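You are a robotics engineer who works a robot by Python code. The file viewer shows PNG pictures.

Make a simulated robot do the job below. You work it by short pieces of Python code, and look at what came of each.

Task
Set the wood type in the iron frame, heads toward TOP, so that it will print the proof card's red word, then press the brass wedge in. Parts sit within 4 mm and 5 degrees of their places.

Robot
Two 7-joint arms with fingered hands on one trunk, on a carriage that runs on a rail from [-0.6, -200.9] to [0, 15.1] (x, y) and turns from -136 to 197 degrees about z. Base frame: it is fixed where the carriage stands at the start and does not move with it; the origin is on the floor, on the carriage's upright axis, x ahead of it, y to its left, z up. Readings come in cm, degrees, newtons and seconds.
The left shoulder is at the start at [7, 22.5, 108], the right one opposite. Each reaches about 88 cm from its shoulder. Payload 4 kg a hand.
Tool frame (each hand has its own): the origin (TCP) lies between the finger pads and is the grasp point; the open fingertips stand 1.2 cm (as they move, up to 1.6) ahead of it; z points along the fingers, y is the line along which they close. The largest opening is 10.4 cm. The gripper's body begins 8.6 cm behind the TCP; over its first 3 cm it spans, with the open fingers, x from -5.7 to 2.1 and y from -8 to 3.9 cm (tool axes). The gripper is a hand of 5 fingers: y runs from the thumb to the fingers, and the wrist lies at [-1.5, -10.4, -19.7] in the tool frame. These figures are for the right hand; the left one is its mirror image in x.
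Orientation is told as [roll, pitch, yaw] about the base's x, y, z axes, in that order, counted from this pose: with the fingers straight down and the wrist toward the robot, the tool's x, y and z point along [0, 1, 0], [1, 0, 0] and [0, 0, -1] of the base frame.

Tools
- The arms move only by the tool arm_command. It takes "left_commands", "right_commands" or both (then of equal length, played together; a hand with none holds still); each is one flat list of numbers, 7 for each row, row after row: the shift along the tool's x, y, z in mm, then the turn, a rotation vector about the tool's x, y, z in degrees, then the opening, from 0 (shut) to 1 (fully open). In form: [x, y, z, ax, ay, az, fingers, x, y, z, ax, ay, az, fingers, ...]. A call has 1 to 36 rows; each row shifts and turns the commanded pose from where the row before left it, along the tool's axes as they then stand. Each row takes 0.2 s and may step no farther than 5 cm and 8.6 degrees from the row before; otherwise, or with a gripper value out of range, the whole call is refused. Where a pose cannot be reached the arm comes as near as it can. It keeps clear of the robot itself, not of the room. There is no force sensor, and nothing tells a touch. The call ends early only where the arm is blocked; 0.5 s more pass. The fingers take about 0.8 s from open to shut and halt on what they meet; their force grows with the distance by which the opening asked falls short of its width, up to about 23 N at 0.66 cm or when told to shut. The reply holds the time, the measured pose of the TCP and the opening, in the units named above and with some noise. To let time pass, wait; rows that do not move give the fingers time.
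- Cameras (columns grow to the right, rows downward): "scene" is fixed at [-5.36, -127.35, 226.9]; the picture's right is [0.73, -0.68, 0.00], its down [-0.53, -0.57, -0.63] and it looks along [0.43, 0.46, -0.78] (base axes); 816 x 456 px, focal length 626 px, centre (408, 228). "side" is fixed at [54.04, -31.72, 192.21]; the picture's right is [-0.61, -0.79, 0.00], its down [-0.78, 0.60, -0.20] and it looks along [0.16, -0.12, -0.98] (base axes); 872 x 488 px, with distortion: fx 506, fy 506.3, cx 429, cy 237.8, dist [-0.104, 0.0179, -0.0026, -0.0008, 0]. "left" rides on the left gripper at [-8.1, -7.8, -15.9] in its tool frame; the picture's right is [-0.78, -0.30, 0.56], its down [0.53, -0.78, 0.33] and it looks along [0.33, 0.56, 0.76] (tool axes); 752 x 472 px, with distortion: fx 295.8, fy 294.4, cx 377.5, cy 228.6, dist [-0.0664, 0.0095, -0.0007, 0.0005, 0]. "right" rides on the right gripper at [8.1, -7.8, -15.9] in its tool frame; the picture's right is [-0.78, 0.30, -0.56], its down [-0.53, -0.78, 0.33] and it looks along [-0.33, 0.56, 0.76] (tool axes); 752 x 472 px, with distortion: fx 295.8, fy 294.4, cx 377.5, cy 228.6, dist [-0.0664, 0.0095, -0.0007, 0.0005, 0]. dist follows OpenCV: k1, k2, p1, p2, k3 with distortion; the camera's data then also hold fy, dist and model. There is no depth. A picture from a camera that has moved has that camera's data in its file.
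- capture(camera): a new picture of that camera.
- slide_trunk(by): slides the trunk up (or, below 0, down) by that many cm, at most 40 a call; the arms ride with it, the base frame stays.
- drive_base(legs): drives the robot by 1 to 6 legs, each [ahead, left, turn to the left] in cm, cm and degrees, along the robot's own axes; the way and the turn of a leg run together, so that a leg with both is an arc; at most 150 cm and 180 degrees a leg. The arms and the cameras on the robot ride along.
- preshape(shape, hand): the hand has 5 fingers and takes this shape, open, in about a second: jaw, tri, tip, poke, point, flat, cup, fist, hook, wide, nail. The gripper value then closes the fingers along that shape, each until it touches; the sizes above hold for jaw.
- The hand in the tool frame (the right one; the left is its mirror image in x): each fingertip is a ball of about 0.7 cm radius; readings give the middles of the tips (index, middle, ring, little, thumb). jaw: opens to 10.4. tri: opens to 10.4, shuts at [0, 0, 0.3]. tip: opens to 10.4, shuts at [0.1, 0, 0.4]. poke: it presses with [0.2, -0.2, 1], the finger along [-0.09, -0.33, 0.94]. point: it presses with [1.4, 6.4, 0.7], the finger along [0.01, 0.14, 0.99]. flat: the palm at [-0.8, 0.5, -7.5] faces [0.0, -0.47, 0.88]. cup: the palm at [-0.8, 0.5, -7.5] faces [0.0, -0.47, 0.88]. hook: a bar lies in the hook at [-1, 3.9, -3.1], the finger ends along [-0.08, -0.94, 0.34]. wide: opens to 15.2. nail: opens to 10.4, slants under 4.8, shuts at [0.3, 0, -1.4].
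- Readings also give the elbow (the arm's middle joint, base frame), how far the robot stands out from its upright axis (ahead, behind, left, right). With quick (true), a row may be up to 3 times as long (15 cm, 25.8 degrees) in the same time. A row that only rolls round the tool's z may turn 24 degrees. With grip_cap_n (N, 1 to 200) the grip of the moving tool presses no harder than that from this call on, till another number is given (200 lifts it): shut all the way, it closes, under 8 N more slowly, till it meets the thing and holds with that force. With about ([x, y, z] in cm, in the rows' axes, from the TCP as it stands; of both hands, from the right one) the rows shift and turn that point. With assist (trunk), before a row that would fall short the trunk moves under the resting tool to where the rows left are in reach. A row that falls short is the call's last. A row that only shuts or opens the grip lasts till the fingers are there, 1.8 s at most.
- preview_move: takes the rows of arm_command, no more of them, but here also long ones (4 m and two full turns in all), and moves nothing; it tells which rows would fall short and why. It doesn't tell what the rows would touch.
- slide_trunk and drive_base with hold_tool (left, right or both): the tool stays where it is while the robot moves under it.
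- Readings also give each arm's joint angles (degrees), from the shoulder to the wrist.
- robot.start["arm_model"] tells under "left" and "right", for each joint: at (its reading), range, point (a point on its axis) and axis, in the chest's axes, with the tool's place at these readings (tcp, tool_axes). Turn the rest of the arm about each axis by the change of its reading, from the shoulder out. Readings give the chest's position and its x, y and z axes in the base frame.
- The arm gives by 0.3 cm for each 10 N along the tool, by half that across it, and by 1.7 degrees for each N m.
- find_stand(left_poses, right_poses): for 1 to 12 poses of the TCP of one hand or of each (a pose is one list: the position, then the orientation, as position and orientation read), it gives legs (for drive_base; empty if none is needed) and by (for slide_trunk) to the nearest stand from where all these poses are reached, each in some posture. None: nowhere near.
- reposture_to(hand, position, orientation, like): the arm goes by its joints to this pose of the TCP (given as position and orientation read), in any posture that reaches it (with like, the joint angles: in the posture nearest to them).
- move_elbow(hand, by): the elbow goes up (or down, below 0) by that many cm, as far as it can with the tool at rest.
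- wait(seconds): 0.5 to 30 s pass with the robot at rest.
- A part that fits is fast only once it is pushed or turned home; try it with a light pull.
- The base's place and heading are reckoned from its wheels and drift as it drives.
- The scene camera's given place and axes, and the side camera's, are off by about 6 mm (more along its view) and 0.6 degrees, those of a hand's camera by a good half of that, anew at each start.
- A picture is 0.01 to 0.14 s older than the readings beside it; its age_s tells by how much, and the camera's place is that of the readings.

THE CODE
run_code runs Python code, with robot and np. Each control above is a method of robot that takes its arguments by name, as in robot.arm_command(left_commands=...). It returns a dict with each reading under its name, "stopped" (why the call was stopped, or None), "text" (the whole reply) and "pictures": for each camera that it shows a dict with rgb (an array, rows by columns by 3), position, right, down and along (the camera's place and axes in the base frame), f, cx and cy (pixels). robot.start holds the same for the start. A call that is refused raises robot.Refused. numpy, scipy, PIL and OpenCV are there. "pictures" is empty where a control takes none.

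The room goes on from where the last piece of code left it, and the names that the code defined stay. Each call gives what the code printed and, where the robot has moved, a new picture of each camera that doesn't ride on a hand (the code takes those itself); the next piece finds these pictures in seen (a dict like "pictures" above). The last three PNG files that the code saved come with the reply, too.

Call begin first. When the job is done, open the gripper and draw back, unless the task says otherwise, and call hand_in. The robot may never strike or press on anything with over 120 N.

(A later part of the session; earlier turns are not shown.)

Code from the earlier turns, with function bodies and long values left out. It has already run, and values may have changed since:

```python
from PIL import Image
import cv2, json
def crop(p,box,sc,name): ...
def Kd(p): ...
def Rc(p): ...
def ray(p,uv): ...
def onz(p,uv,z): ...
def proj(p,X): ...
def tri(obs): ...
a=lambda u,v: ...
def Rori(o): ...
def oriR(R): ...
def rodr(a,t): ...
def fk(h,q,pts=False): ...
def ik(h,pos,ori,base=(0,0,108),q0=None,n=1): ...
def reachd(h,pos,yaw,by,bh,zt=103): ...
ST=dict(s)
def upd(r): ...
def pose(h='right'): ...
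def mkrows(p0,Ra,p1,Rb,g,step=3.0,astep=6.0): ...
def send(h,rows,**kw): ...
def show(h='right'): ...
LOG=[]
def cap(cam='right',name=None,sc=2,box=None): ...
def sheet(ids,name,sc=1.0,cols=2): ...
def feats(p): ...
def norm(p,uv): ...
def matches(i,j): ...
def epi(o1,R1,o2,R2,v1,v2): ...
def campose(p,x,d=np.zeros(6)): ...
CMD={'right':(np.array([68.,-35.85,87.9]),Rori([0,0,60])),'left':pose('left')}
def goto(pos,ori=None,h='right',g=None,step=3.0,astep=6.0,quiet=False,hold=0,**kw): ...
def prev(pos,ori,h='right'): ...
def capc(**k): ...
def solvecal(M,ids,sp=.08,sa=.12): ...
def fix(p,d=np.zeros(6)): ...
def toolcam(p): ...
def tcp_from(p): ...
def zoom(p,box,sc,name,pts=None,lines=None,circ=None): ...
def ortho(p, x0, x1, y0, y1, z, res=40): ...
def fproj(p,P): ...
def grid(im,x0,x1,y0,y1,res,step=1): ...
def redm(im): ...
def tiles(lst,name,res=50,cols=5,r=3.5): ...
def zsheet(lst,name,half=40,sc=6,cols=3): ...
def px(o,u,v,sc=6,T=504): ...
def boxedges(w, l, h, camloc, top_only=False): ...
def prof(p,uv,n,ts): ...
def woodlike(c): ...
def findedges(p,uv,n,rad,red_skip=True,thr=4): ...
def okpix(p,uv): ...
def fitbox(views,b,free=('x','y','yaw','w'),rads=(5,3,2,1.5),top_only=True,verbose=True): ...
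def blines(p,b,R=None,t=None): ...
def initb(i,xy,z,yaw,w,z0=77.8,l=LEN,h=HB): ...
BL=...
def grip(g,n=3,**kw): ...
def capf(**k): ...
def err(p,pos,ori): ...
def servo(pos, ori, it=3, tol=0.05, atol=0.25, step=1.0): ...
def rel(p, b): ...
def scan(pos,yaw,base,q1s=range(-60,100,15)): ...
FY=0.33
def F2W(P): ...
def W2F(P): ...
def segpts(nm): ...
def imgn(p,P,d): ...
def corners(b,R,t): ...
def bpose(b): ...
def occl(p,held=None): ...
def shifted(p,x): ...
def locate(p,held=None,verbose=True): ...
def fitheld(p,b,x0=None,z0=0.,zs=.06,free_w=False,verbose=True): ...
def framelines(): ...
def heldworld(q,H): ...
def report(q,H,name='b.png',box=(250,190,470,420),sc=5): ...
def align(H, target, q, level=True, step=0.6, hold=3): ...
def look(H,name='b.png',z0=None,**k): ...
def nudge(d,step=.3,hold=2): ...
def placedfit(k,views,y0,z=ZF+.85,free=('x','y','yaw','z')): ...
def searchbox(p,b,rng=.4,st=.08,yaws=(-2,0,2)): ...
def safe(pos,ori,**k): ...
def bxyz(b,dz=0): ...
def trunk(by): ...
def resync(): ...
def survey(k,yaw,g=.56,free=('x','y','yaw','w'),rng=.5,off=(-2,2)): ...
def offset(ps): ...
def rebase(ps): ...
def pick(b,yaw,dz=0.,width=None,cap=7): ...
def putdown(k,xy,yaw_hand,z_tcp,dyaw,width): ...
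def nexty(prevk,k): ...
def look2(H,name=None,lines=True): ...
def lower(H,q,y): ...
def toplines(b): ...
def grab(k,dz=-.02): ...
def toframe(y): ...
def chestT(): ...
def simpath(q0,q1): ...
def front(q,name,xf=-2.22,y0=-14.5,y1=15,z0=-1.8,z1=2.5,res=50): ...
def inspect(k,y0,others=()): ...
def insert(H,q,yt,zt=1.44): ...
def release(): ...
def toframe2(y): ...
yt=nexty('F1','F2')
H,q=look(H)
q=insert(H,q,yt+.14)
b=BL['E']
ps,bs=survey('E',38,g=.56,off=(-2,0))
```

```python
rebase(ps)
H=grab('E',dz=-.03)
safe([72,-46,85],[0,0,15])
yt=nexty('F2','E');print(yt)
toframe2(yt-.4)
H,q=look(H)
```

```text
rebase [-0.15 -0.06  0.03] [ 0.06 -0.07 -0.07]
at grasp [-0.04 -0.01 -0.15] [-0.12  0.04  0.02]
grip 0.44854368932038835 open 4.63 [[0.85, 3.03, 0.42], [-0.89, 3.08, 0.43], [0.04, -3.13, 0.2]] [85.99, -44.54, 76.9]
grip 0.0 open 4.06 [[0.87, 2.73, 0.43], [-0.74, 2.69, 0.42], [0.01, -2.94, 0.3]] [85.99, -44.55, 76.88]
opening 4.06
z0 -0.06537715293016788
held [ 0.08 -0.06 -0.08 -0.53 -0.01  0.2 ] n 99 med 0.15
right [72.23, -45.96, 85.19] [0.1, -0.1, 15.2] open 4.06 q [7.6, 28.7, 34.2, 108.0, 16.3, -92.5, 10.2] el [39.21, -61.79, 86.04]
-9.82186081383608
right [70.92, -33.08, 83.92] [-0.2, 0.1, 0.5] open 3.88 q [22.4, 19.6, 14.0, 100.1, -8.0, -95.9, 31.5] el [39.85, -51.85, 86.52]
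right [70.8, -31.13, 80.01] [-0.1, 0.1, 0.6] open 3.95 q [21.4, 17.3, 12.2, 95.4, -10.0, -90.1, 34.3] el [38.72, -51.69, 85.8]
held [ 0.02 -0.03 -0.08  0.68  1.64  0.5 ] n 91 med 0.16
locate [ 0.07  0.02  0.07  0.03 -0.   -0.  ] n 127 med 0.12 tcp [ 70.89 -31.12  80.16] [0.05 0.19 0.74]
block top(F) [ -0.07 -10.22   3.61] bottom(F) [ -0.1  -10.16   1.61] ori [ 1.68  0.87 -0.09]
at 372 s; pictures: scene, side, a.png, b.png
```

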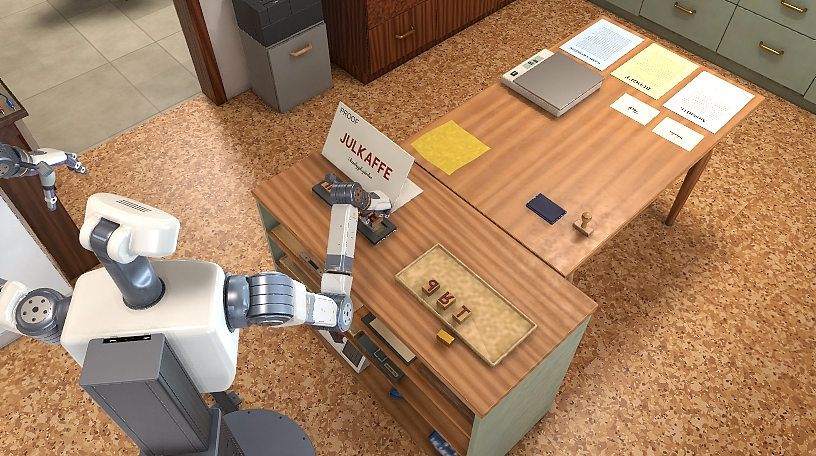

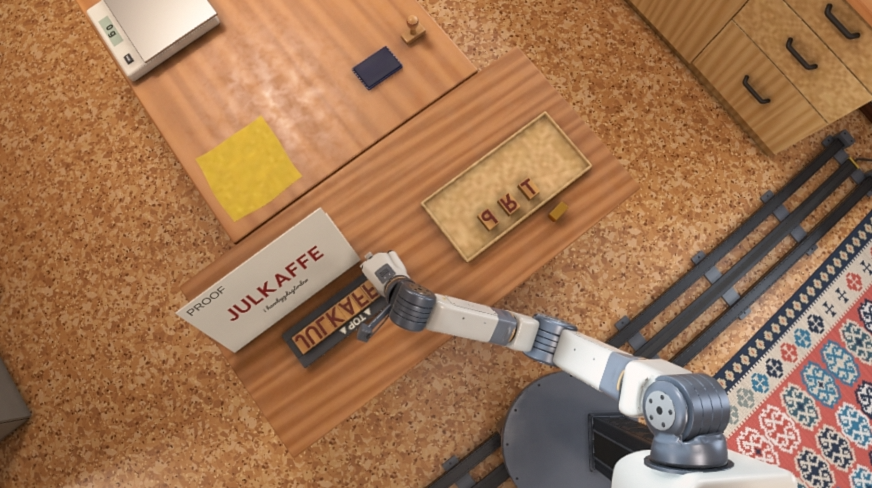

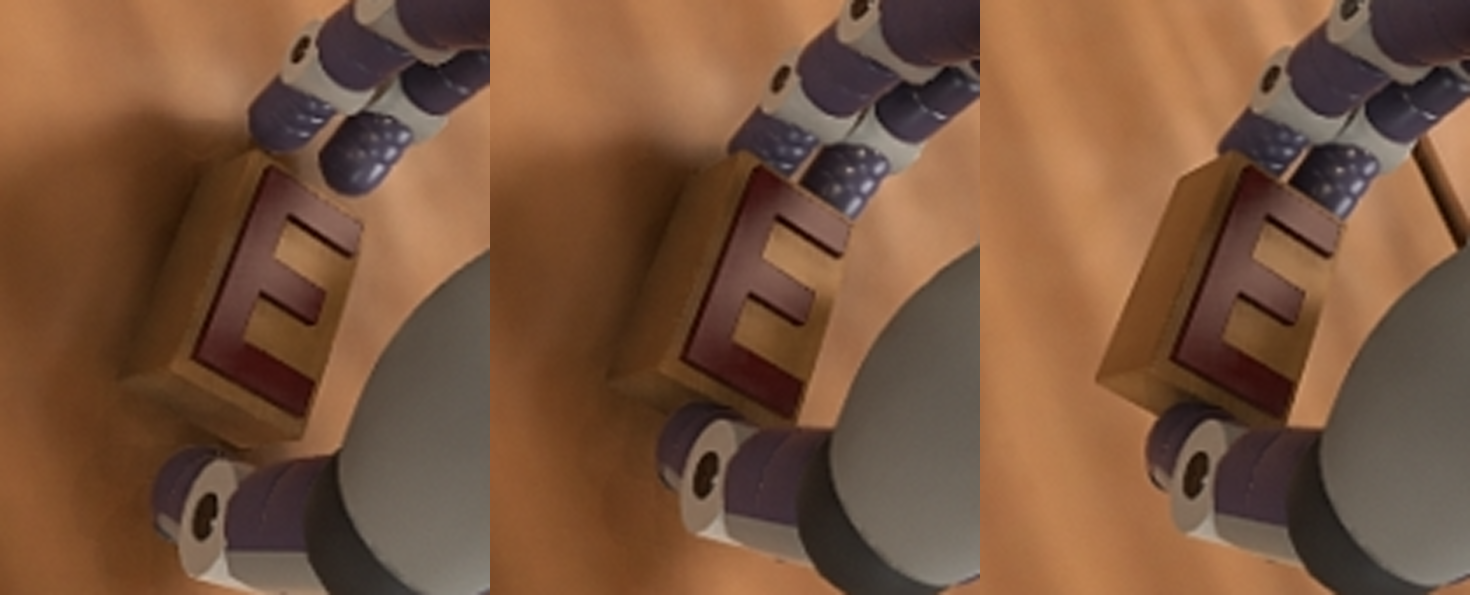

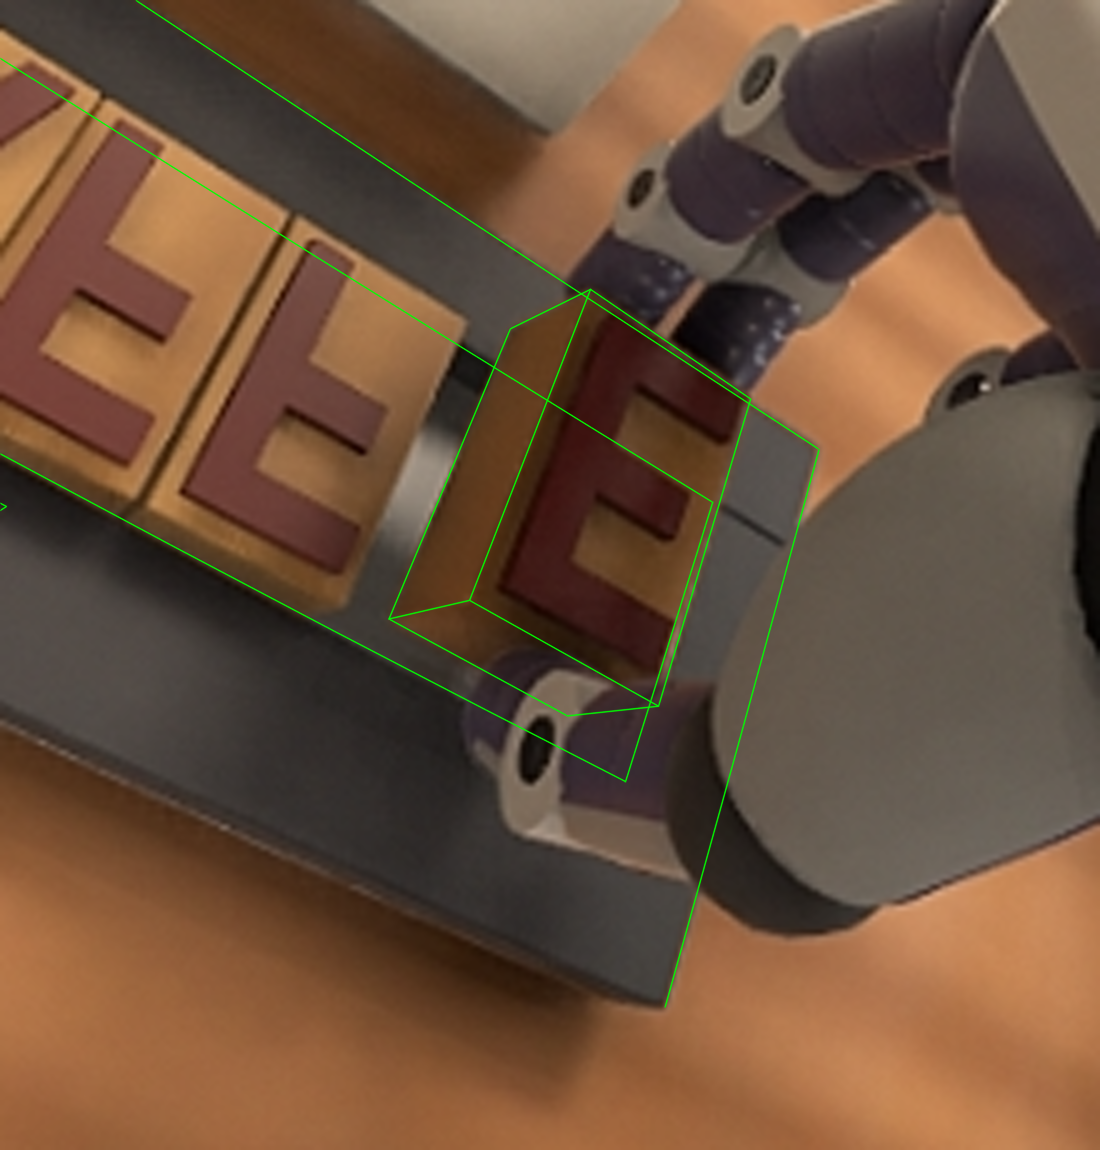

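```python
q=lower(H,q,yt-.3)
q=insert(H,q,yt+.3)
release()
qs=inspect('E',yt+.1,['F1','F2'])
```

```text
locate [ 0.03 -0.09  0.01 -0.    0.01  0.05] n 101 med 0.13 tcp [ 71.01 -30.98  79.74] [-1.24 -0.44  0.71]
block top(F) [  0.05 -10.08   3.19] bottom(F) [  0.04 -10.06   1.19] ori [ 0.39  0.23 -0.13]
locate [ 0.01 -0.01 -0.01  0.01  0.02  0.02] n 97 med 0.1 tcp [ 70.84 -31.06  78.83] [-1.24 -0.5   0.67]
block top(F) [ -0.12 -10.16   2.28] bottom(F) [ -0.12 -10.14   0.28] ori [ 0.4   0.17 -0.17]
locate [-0.04  0.04  0.07  0.02  0.    0.01] n 101 med 0.12 tcp [ 70.99 -31.06  78.89] [-1.19 -0.38  0.72]
block top(F) [  0.03 -10.15   2.34] bottom(F) [  0.02 -10.14   0.34] ori [ 0.44  0.3  -0.12]
block top(F) [  0.03 -10.15   2.34] bottom(F) [  0.02 -10.14   0.34] ori [ 0.44  0.3  -0.12]
held [-0.02 -0.04 -0.09  0.18  1.91 -0.32] n 90 med 0.11
locate [-0.01 -0.03  0.04  0.02 -0.   -0.02] n 91 med 0.11 tcp [ 71.02 -31.    78.14] [-1.25 -0.41  0.67]
block top(F) [  0.06 -10.1    1.59] bottom(F) [  0.05 -10.08  -0.41] ori [ 0.38  0.27 -0.17]
locate [ 0.03  0.05 -0.04 -0.01  0.01 -0.01] n 93 med 0.12 tcp [ 71.03 -30.53  78.11] [-1.27 -0.38  0.64]
block top(F) [ 0.07 -9.63  1.56] bottom(F) [ 0.06 -9.62 -0.44] ori [ 0.37  0.29 -0.2 ]
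grip 0.53 open 5.53 [[0.79, 3.36, 0.38], [-0.96, 3.32, 0.35], [0.04, -3.58, 0.37]] [71.1, -30.5, 78.0]
locate [ 0.03 -0.16  0.12  0.12 -0.02 -0.09] n 154 med 0.12 tcp [ 68.95 -33.52  84.03] [-0.21 -0.07  0.18]
locate [-0.04  0.07 -0.08  0.02  0.02  0.08] n 151 med 0.14 tcp [ 71.83 -39.51  84.85] [-0.06 -0.01 15.3 ]
{'x': 70.96, 'y': -30.55, 'z': 77.45, 'yaw': 0.54, 'w': 2.86, 'l': 4.42, 'h': 2.0} n 112 med 0.52
E in frame [ 0.04 -9.67  0.82] 0.21
F1 [-0.   -3.86  0.82] 0.37
F2 [ 0.02 -6.8   0.82] 0.32
at 382 s; pictures: scene, side, b.png, a.png, c.png
```

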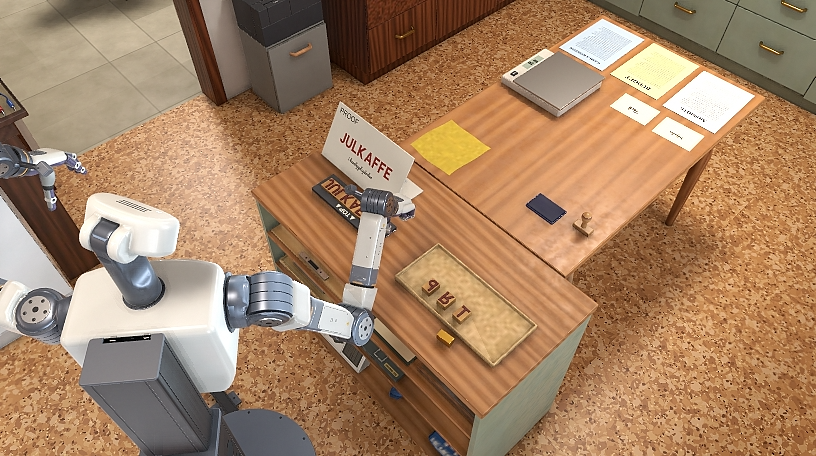

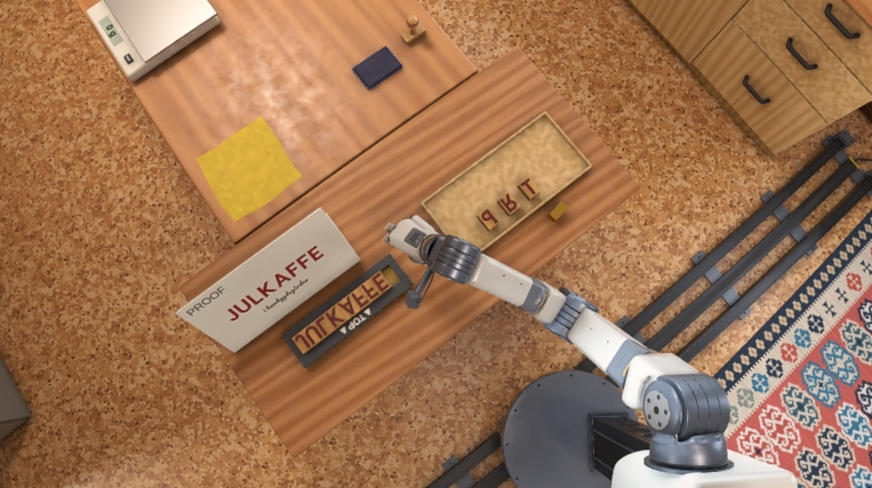

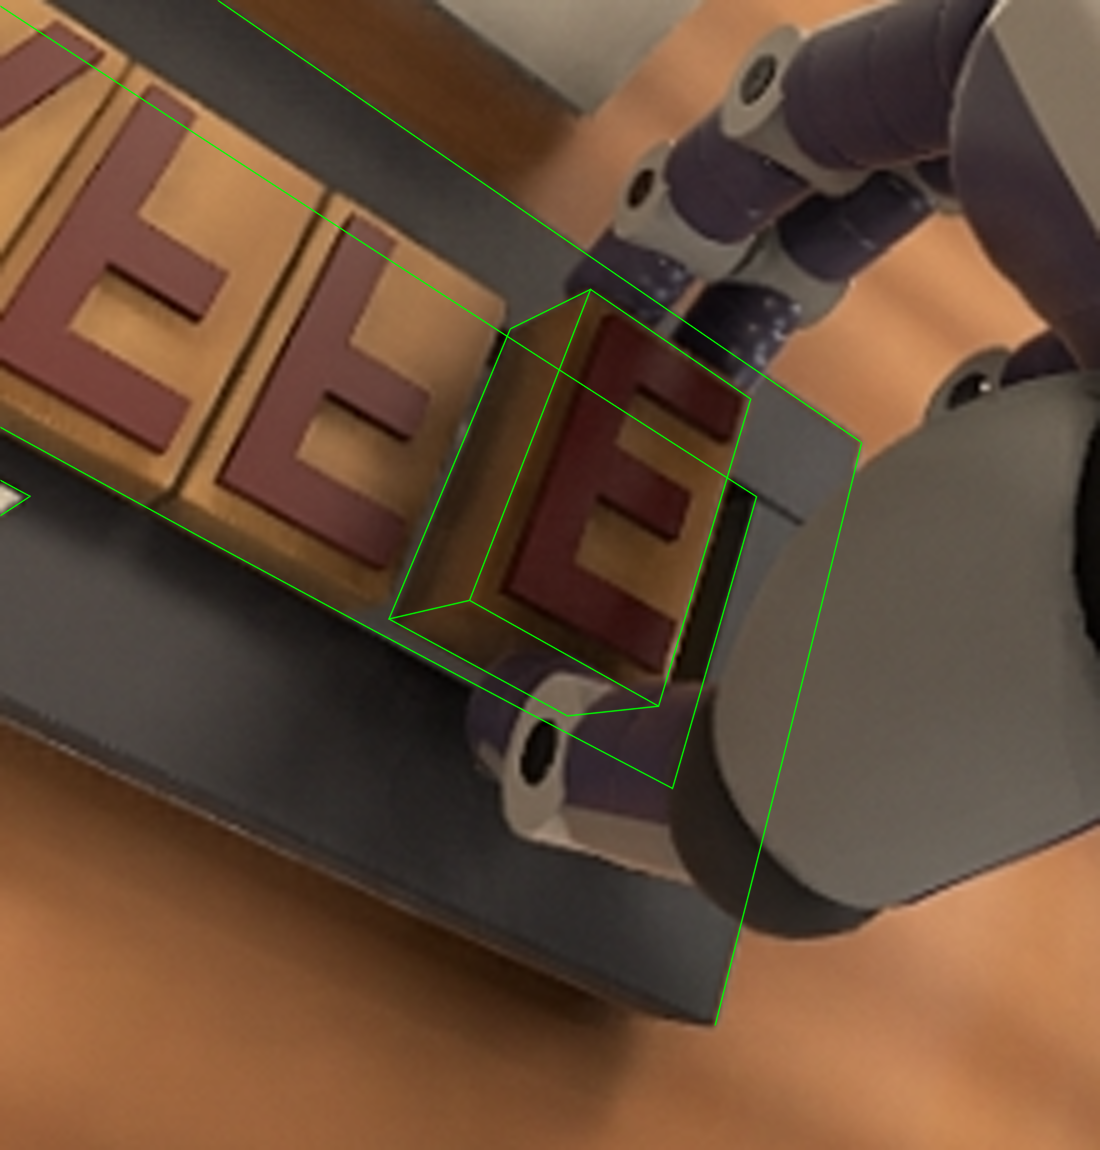

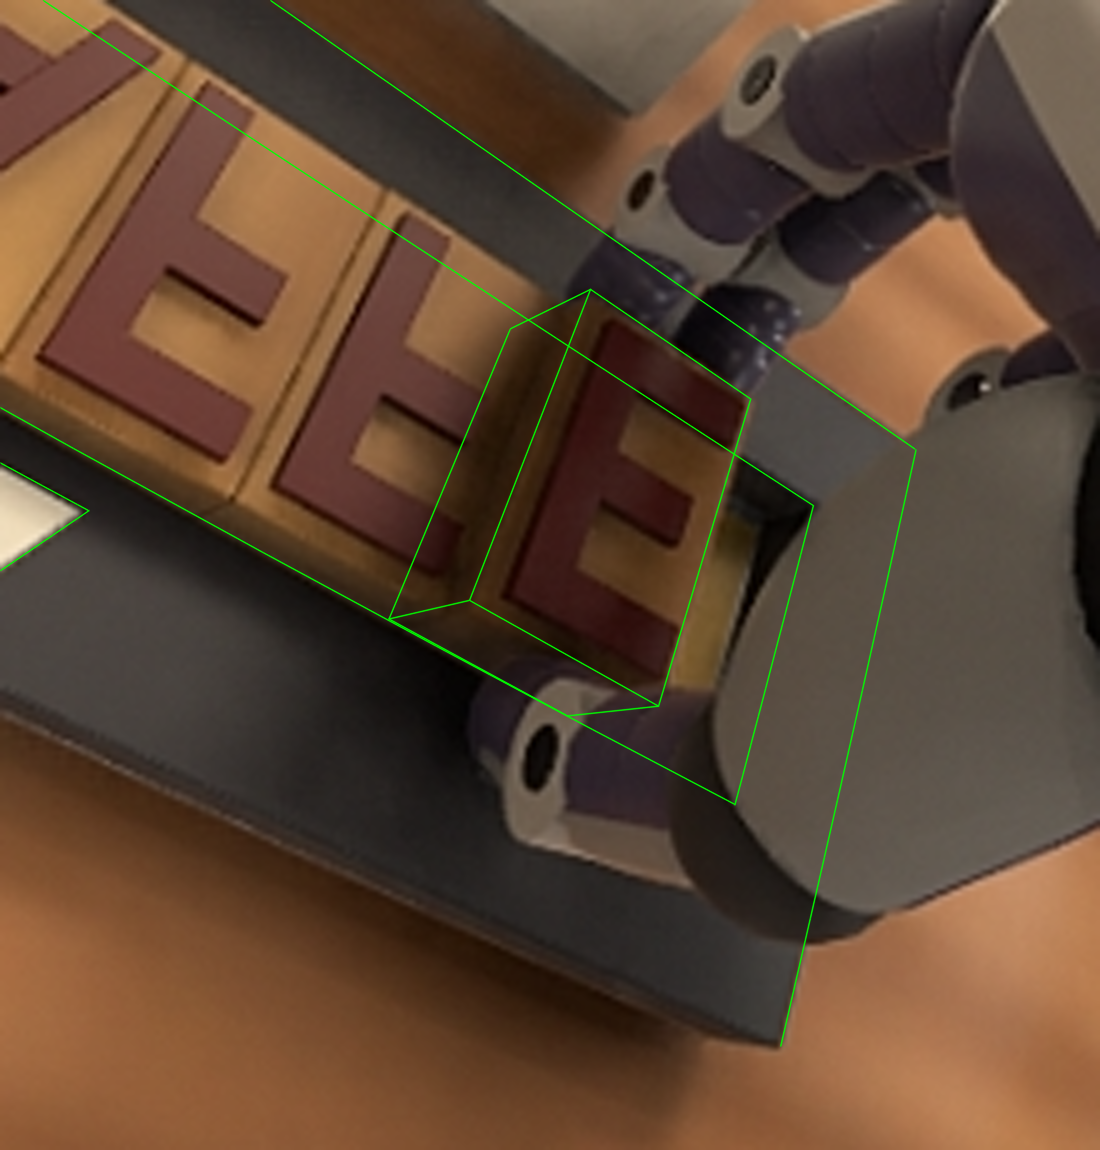

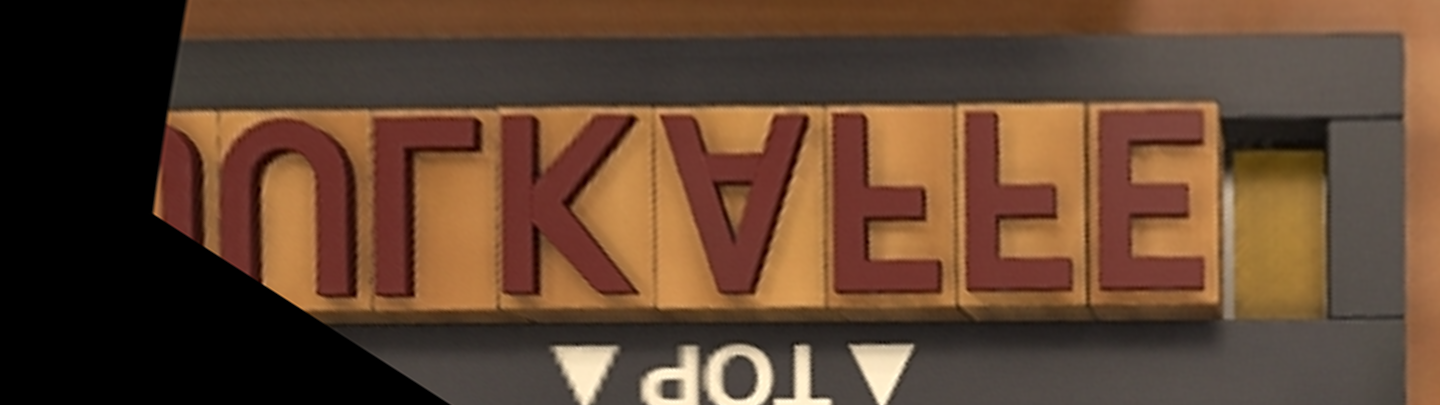

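```python
safe([68,-56,86],[0,0,15]);W=[]
for P,o in [([64,-70,83],[0,0,15]),([62,-64,82],[-20,0,10]),([62,-78,84],[0,0,40]),([60,-76,83],[0,0,70])]:
    t=prev(P,o)
    if 'every row' not in t: print(t);continue
    safe(P,o,hold=3);W.append(capf())
zsheet([(q,[59,-74,76]) for q in W],'a.png',half=60,sc=6,cols=2)
print(prev([59,-74,83],[0,0,97]),'|',prev([59,-74,77],[0,0,97]))
```

```text
right [67.99, -55.97, 86.18] [0.1, 0.0, 15.3] open 5.53 q [-4.7, 26.6, 52.2, 117.6, 26.0, -95.9, 1.9] el [34.32, -66.57, 84.96]
right [63.93, -69.96, 83.16] [0.1, 0.0, 15.3] open 5.53 q [-18.2, 20.9, 74.5, 114.4, 40.2, -90.5, -15.1] el [27.2, -71.66, 85.37]
right [62.03, -64.05, 82.05] [-20.0, 0.2, 10.0] open 5.53 q [-18.1, 15.8, 52.3, 128.2, 7.3, -89.8, -3.1] el [25.26, -69.56, 84.12]
right [62.23, -77.72, 83.94] [0.0, 0.3, 40.2] open 5.53 q [-31.7, 28.2, 85.1, 98.4, 67.3, -92.4, -44.2] el [27.24, -78.64, 90.31]
right [60.05, -76.0, 82.97] [0.3, 0.1, 70.2] open 5.53 q [-37.2, 32.7, 80.7, 91.8, 81.8, -99.4, -67.9] el [27.71, -80.91, 92.94]
every row is in reach | every row is in reach
at 391 s; pictures: scene, side, a.png
```

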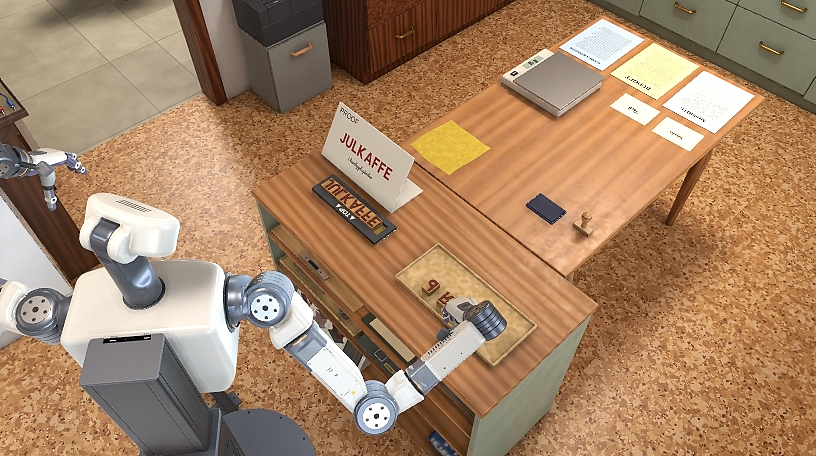

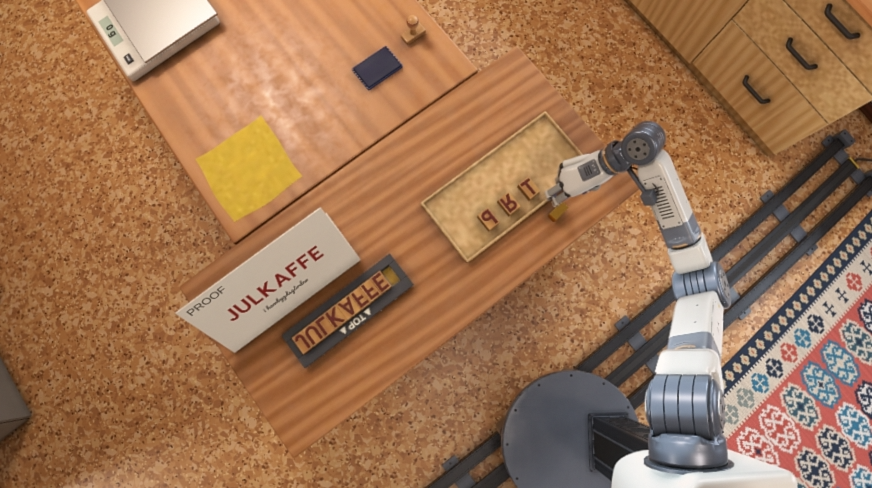

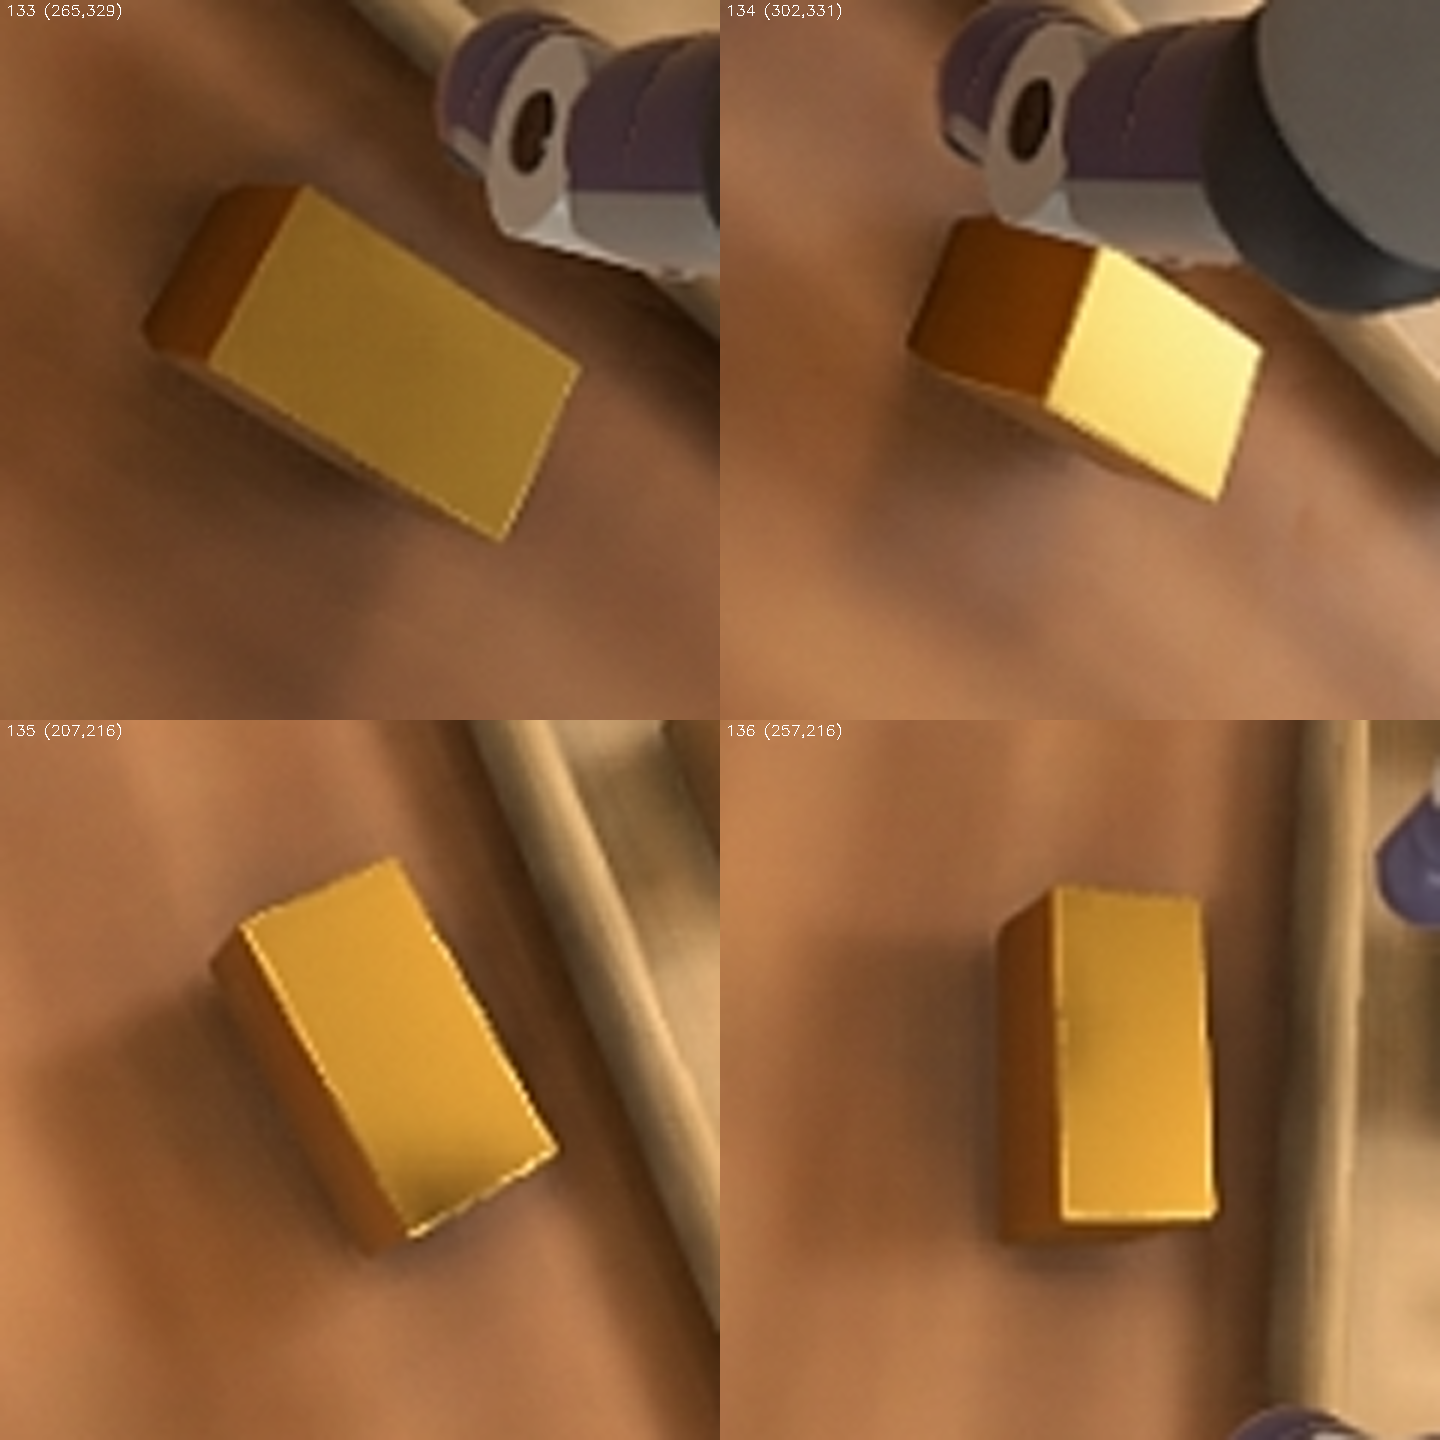

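```python
o={133:(265,329),134:(302,331),135:(207,216),136:(257,216)}
Cw={'far+y':{133:(308,185),134:(1100,246),135:(394,857),136:(1200,900)},'near+y':{133:(208,362),134:(1044,404),135:(242,925),136:(1054,885)},
'far-y':{133:(581,371),134:(1263,350),135:(558,1150),136:(1217,1218)},'near-y':{133:(501,543),134:(1216,501),135:(411,1240),136:(1061,1221)},
'ch near+y':{133:(143,333),134:(908,346)}}
Q={}
for k,d in Cw.items():
    Q[k],e=tri([(LOG[i],px(o[i],*uv,T=720)) for i,uv in d.items()]);print(k,Q[k],e)
c=np.mean([Q[k] for k in list(Q)[:4]],0)
b=BL['W'];b.update(x=c[0],y=c[1],z=c[2],w=2.2,l=4.42,h=c[2]-74.87)
b=BL['W']=fitbox(W,b,free=('x','y','z','yaw','w','l'),rads=(3,2,1.5));b['h']=b['z']-74.87
# end-face picture
q=LOG[134];R,t=bpose(b);res=100
xs=np.arange(-2,2,1/res);zs=np.arange(-.5,3,1/res);Z,Xx=np.meshgrid(zs,xs,indexing='ij')
ims=[]
for q in(LOG[134],LOG[133]):
    uv=fproj(q,np.c_[Xx.ravel(),np.full(Xx.size,b['l']/2),Z.ravel()]@R.T+t).astype(np.float32).reshape(*Z.shape,2)
    im=cv2.remap(q['rgb'],uv[...,0],uv[...,1],cv2.INTER_CUBIC);im[50::50,::5]=255;im[::5,0::50]=255;ims.append(im)
Image.fromarray(np.hstack(ims)).resize((1600,700)).save('a.png')
```

```text
far+y [ 59.85 -71.57  77.49] [0.05, 0.06, 0.07, 0.04]
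near+y [ 57.76 -71.83  77.44] [0.09, 0.01, 0.08, 0.01]
far-y [ 60.39 -75.9   77.52] [0.14, 0.03, 0.09, 0.06]
near-y [ 58.29 -76.19  77.41] [0.12, 0.01, 0.06, 0.05]
ch near+y [ 57.9  -71.86  74.77] [0.08, 0.08]
{'x': 59.11, 'y': -73.87, 'z': 77.44, 'yaw': 97.58, 'w': 2.17, 'l': 4.41, 'h': 2.59} n 186 med 0.26
at 391 s; pictures: a.png
```

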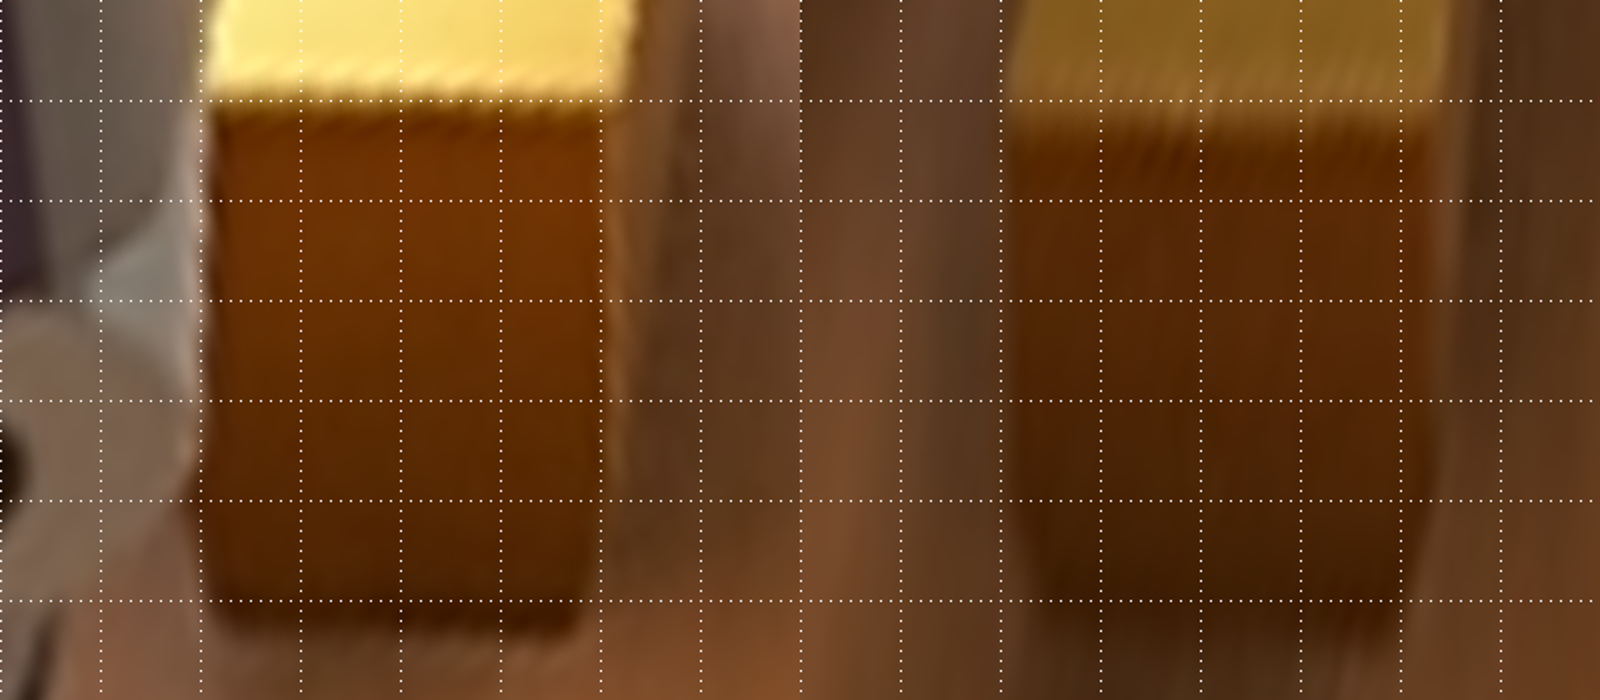

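```python
b['w']=2.15;b['l']=4.4;b['h']=2.6;b['z']=77.46
safe(bxyz(b,6),[0,0,97.4],g=.54,hold=2);p1=capf()
safe(bxyz(b,3),[0,0,97.4],hold=2,step=1.5);p2=capf()
bs=[fitbox([p],b,free=('x','y','yaw'),rads=(3,2,1.5)) for p in(p1,p2)]
rebase([p1,p2])
for k in('x','y','yaw'): b[k]=(bs[0][k]+bs[1][k]+b[k])/3
safe(bxyz(b,-.12),[0,0,b['yaw']],hold=3,step=.6);pa=capf()
ba=fitbox([pa],b,free=('x','y','yaw'),rads=(3,2,1.5));print('rel',rel(pa,ba),pa['t']-bxyz(b),pa['tcp'][0]-bxyz(b),ST['right_fingertips'])
zsheet([(p,bxyz(c),blines(p,c)) for p,c in zip((p1,p2,pa),bs+[ba])],'b.png',half=62,sc=4,cols=3)
```

```text
right [59.08, -73.92, 83.4] [0.5, -0.1, 97.6] open 5.58 q [-45.2, 41.1, 73.1, 87.2, 94.3, -103.3, -86.6] el [30.63, -83.55, 97.25]
right [59.11, -73.82, 80.48] [0.3, 0.1, 97.6] open 5.58 q [-43.6, 39.8, 69.6, 85.3, 92.3, -100.8, -89.5] el [30.43, -83.1, 96.6]
{'x': 59.01, 'y': -73.8, 'z': 77.46, 'yaw': 97.53, 'w': 2.15, 'l': 4.4, 'h': 2.6} n 53 med 0.13
{'x': 59.06, 'y': -73.79, 'z': 77.46, 'yaw': 97.34, 'w': 2.15, 'l': 4.4, 'h': 2.6} n 53 med 0.17
rebase [-0.   -0.03  0.03] [-0.02  0.35  0.29]
right [59.15, -73.83, 77.39] [-0.3, 0.1, 97.6] open 5.58 q [-42.0, 38.3, 66.5, 83.1, 90.2, -98.0, -93.1] el [29.87, -82.4, 95.79]
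{'x': 59.03, 'y': -73.81, 'z': 77.46, 'yaw': 96.75, 'w': 2.15, 'l': 4.4, 'h': 2.6} n 51 med 0.23
rel [ 0.09  0.1  -0.1 ] [ 0.06 -0.08 -0.1 ] [ 0.09 -0.01 -0.07] [[0.76, 3.46, 0.42], [-0.74, 3.52, 0.39], [-2.53, -0.7, -5.68], [-3.58, -0.78, -6.17], [0.04, -3.58, 0.37]]
at 395 s; pictures: scene, side, b.png
```

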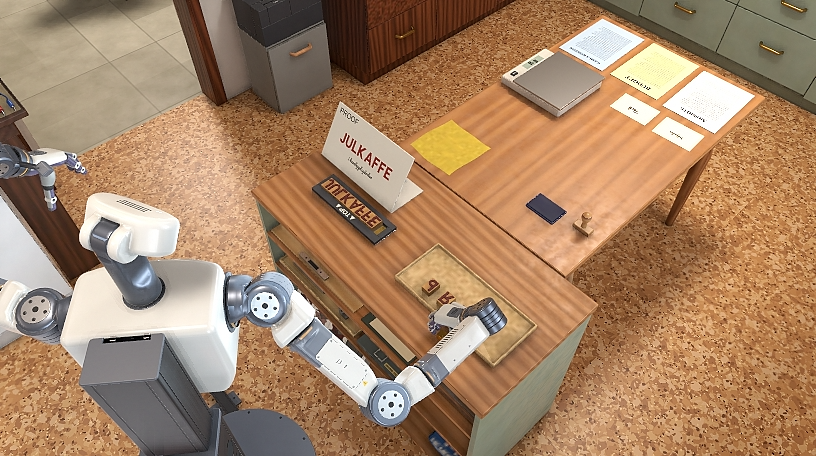

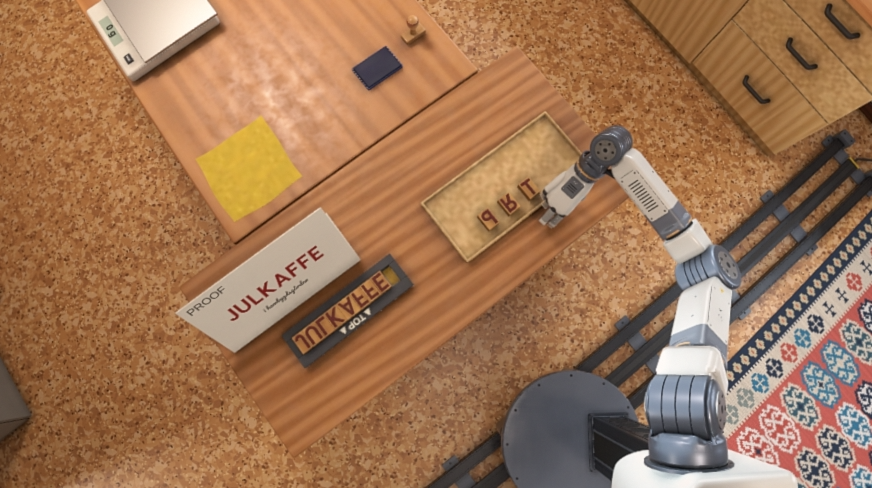

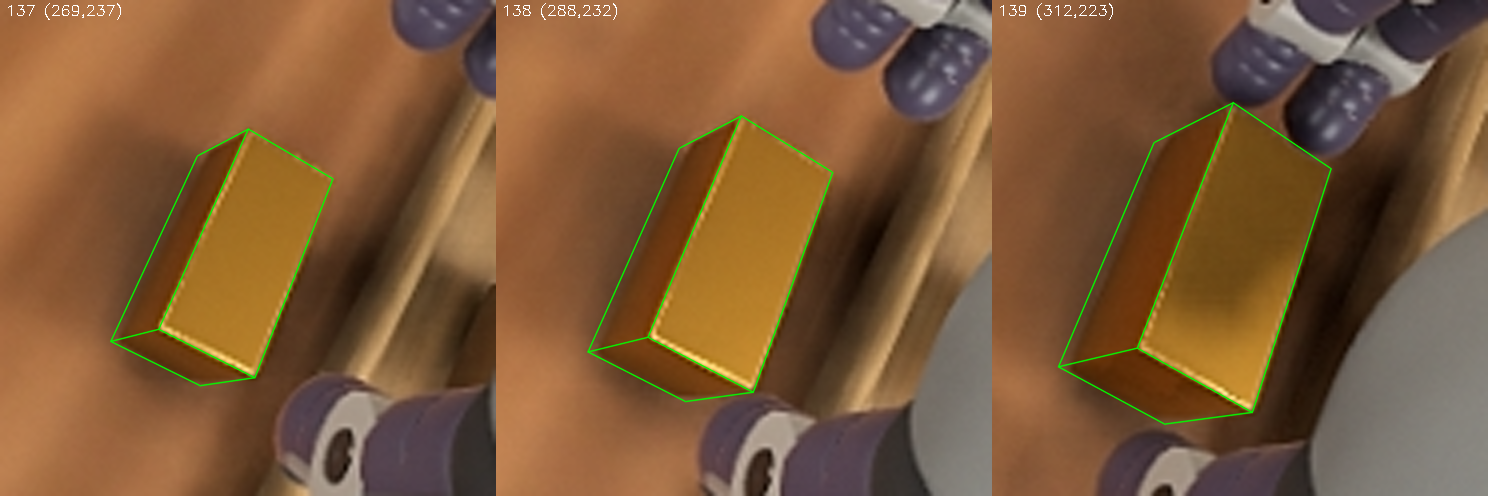

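```python
c,R=CMD['right'];goto(c+R@np.array([.07,.12,.08]),step=.3,hold=2,quiet=True)
pa=capf()
grip(.45,n=2,grip_cap_n=7);grip(0.,n=4,grip_cap_n=7);grip(0.,n=2,grip_cap_n=11)
pb=capf();nudge([0,0,1.2],step=.3,hold=2);pc=capf()
Image.fromarray(np.hstack([zoom(q,(295,205,435,375),3.5,None) for q in(pa,pb,pc)])).save('a.png');print(ST['right_opening'],ST['right_fingertips'])
```

```text
grip 0.45 open 4.62 [[0.84, 3.01, 0.38], [-0.76, 3.0, 0.33], [-0.02, -3.11, 0.27]] [59.02, -73.72, 77.26]
grip 0.0 open 4.01 [[0.78, 2.72, 0.41], [-0.86, 2.66, 0.37], [0.01, -2.79, 0.4]] [59.02, -73.7, 77.25]
grip 0.0 open 3.86 [[0.77, 2.64, 0.33], [-0.84, 2.58, 0.43], [0.01, -2.79, 0.4]] [59.03, -73.7, 77.26]
3.81 [[0.77, 2.64, 0.33], [-0.84, 2.58, 0.43], [-2.44, -0.52, -6.54], [-3.74, -0.54, -7.15], [0.01, -2.79, 0.4]]
at 400 s; pictures: scene, side, a.png
```

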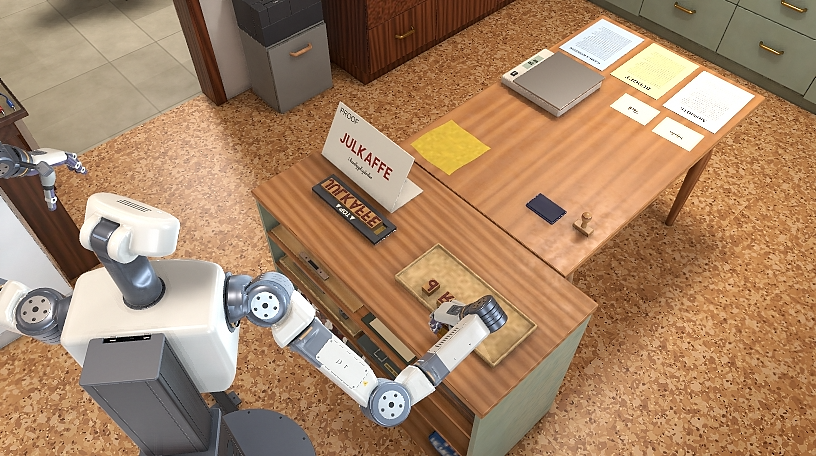

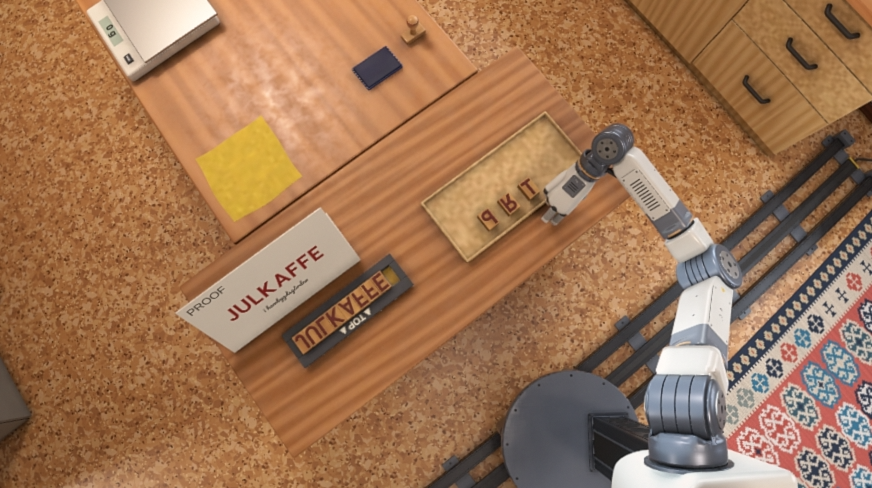

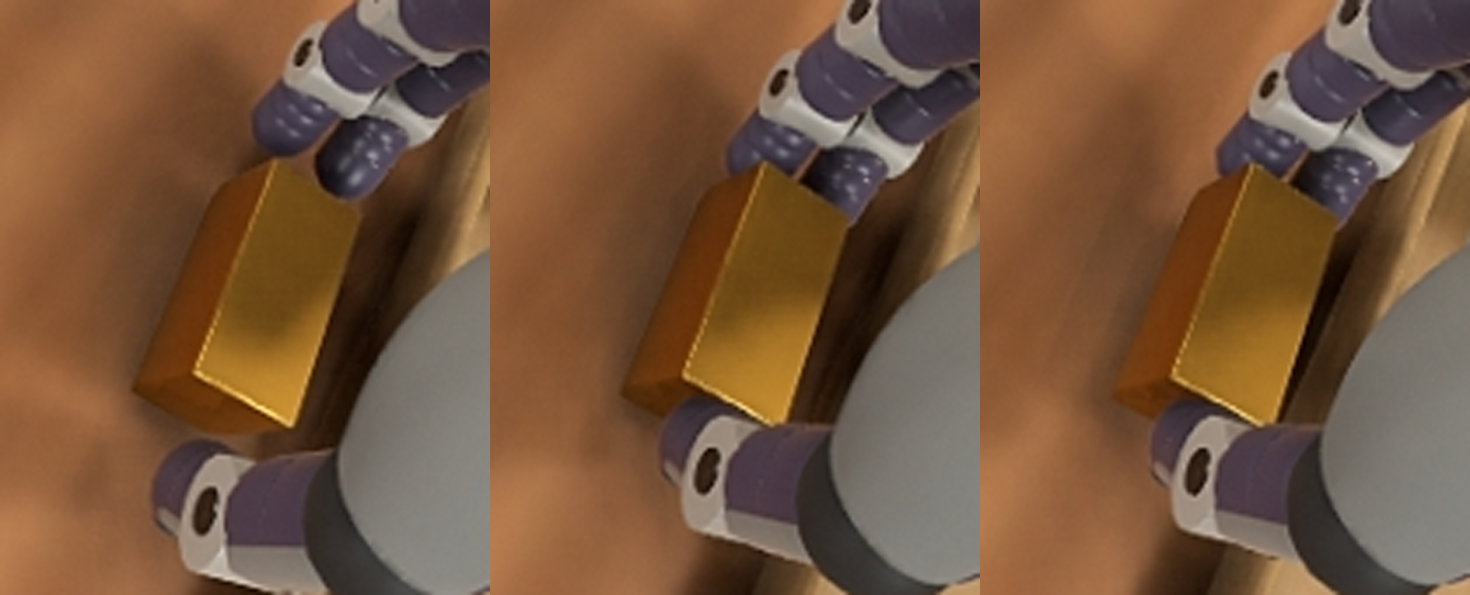

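```python
nudge([0,0,5.5],step=1,hold=0)
safe([62,-70,85],[0,0,55],step=2,astep=4)
safe([68,-56,85],[0,0,20],step=2,astep=4)
if ST['right_joint angles'][0]<-20 and ST['right_joint angles'][1]>50: print('high elbow')
else:
    safe([70,-44,85],[0,0,6],step=2,astep=4)
    P=F2W([0,-12.45,0])
    safe([P[0],P[1],84],[0,0,FY],step=2);safe([P[0],P[1],81],[0,0,FY],step=1,hold=3)
    p=capf()
    bw=dict(BL['W']);bw['h']=1.9
    H=fitheld(p,bw,z0=-.15);H['z0']=-.15;H['b']=BL['W']
    q=locate(p,H);report(q,H)
```

```text
right [62.25, -69.94, 84.94] [-0.3, -0.5, 55.0] open 3.81 q [-41.2, 32.9, 74.8, 104.2, 79.3, -84.5, -43.2] el [27.41, -81.77, 94.04]
right [68.06, -56.15, 85.02] [-0.2, -0.4, 19.8] open 3.81 q [-25.6, 39.7, 49.0, 116.0, 41.0, -80.2, 15.6] el [34.44, -77.47, 91.48]
right [70.27, -43.93, 84.99] [0.0, -0.1, 5.9] open 3.81 q [-1.6, 44.7, 19.3, 111.9, 21.6, -90.8, 42.6] el [42.08, -69.61, 91.18]
right [71.06, -33.36, 83.99] [0.0, -0.2, 0.4] open 3.81 q [19.7, 38.6, -1.8, 100.4, 9.9, -95.3, 51.9] el [45.41, -60.13, 90.67]
right [71.0, -33.36, 80.94] [0.1, -0.2, 0.5] open 3.81 q [17.0, 37.5, -2.1, 98.6, 8.4, -91.2, 52.9] el [44.52, -60.57, 89.93]
held [ 0.06 -0.1  -0.17  0.91  1.22  1.23] n 95 med 0.27
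locate [-0.03  0.03  0.    0.05  0.04 -0.05] n 103 med 0.14 tcp [ 71.03 -33.35  80.99] [ 0.09 -0.29  0.46]
block top(F) [ -0.01 -12.41   4.53] bottom(F) [ -0.03 -12.35   1.93] ori [ 1.31  0.64 -1.09]
at 412 s; pictures: scene, side, b.png
```

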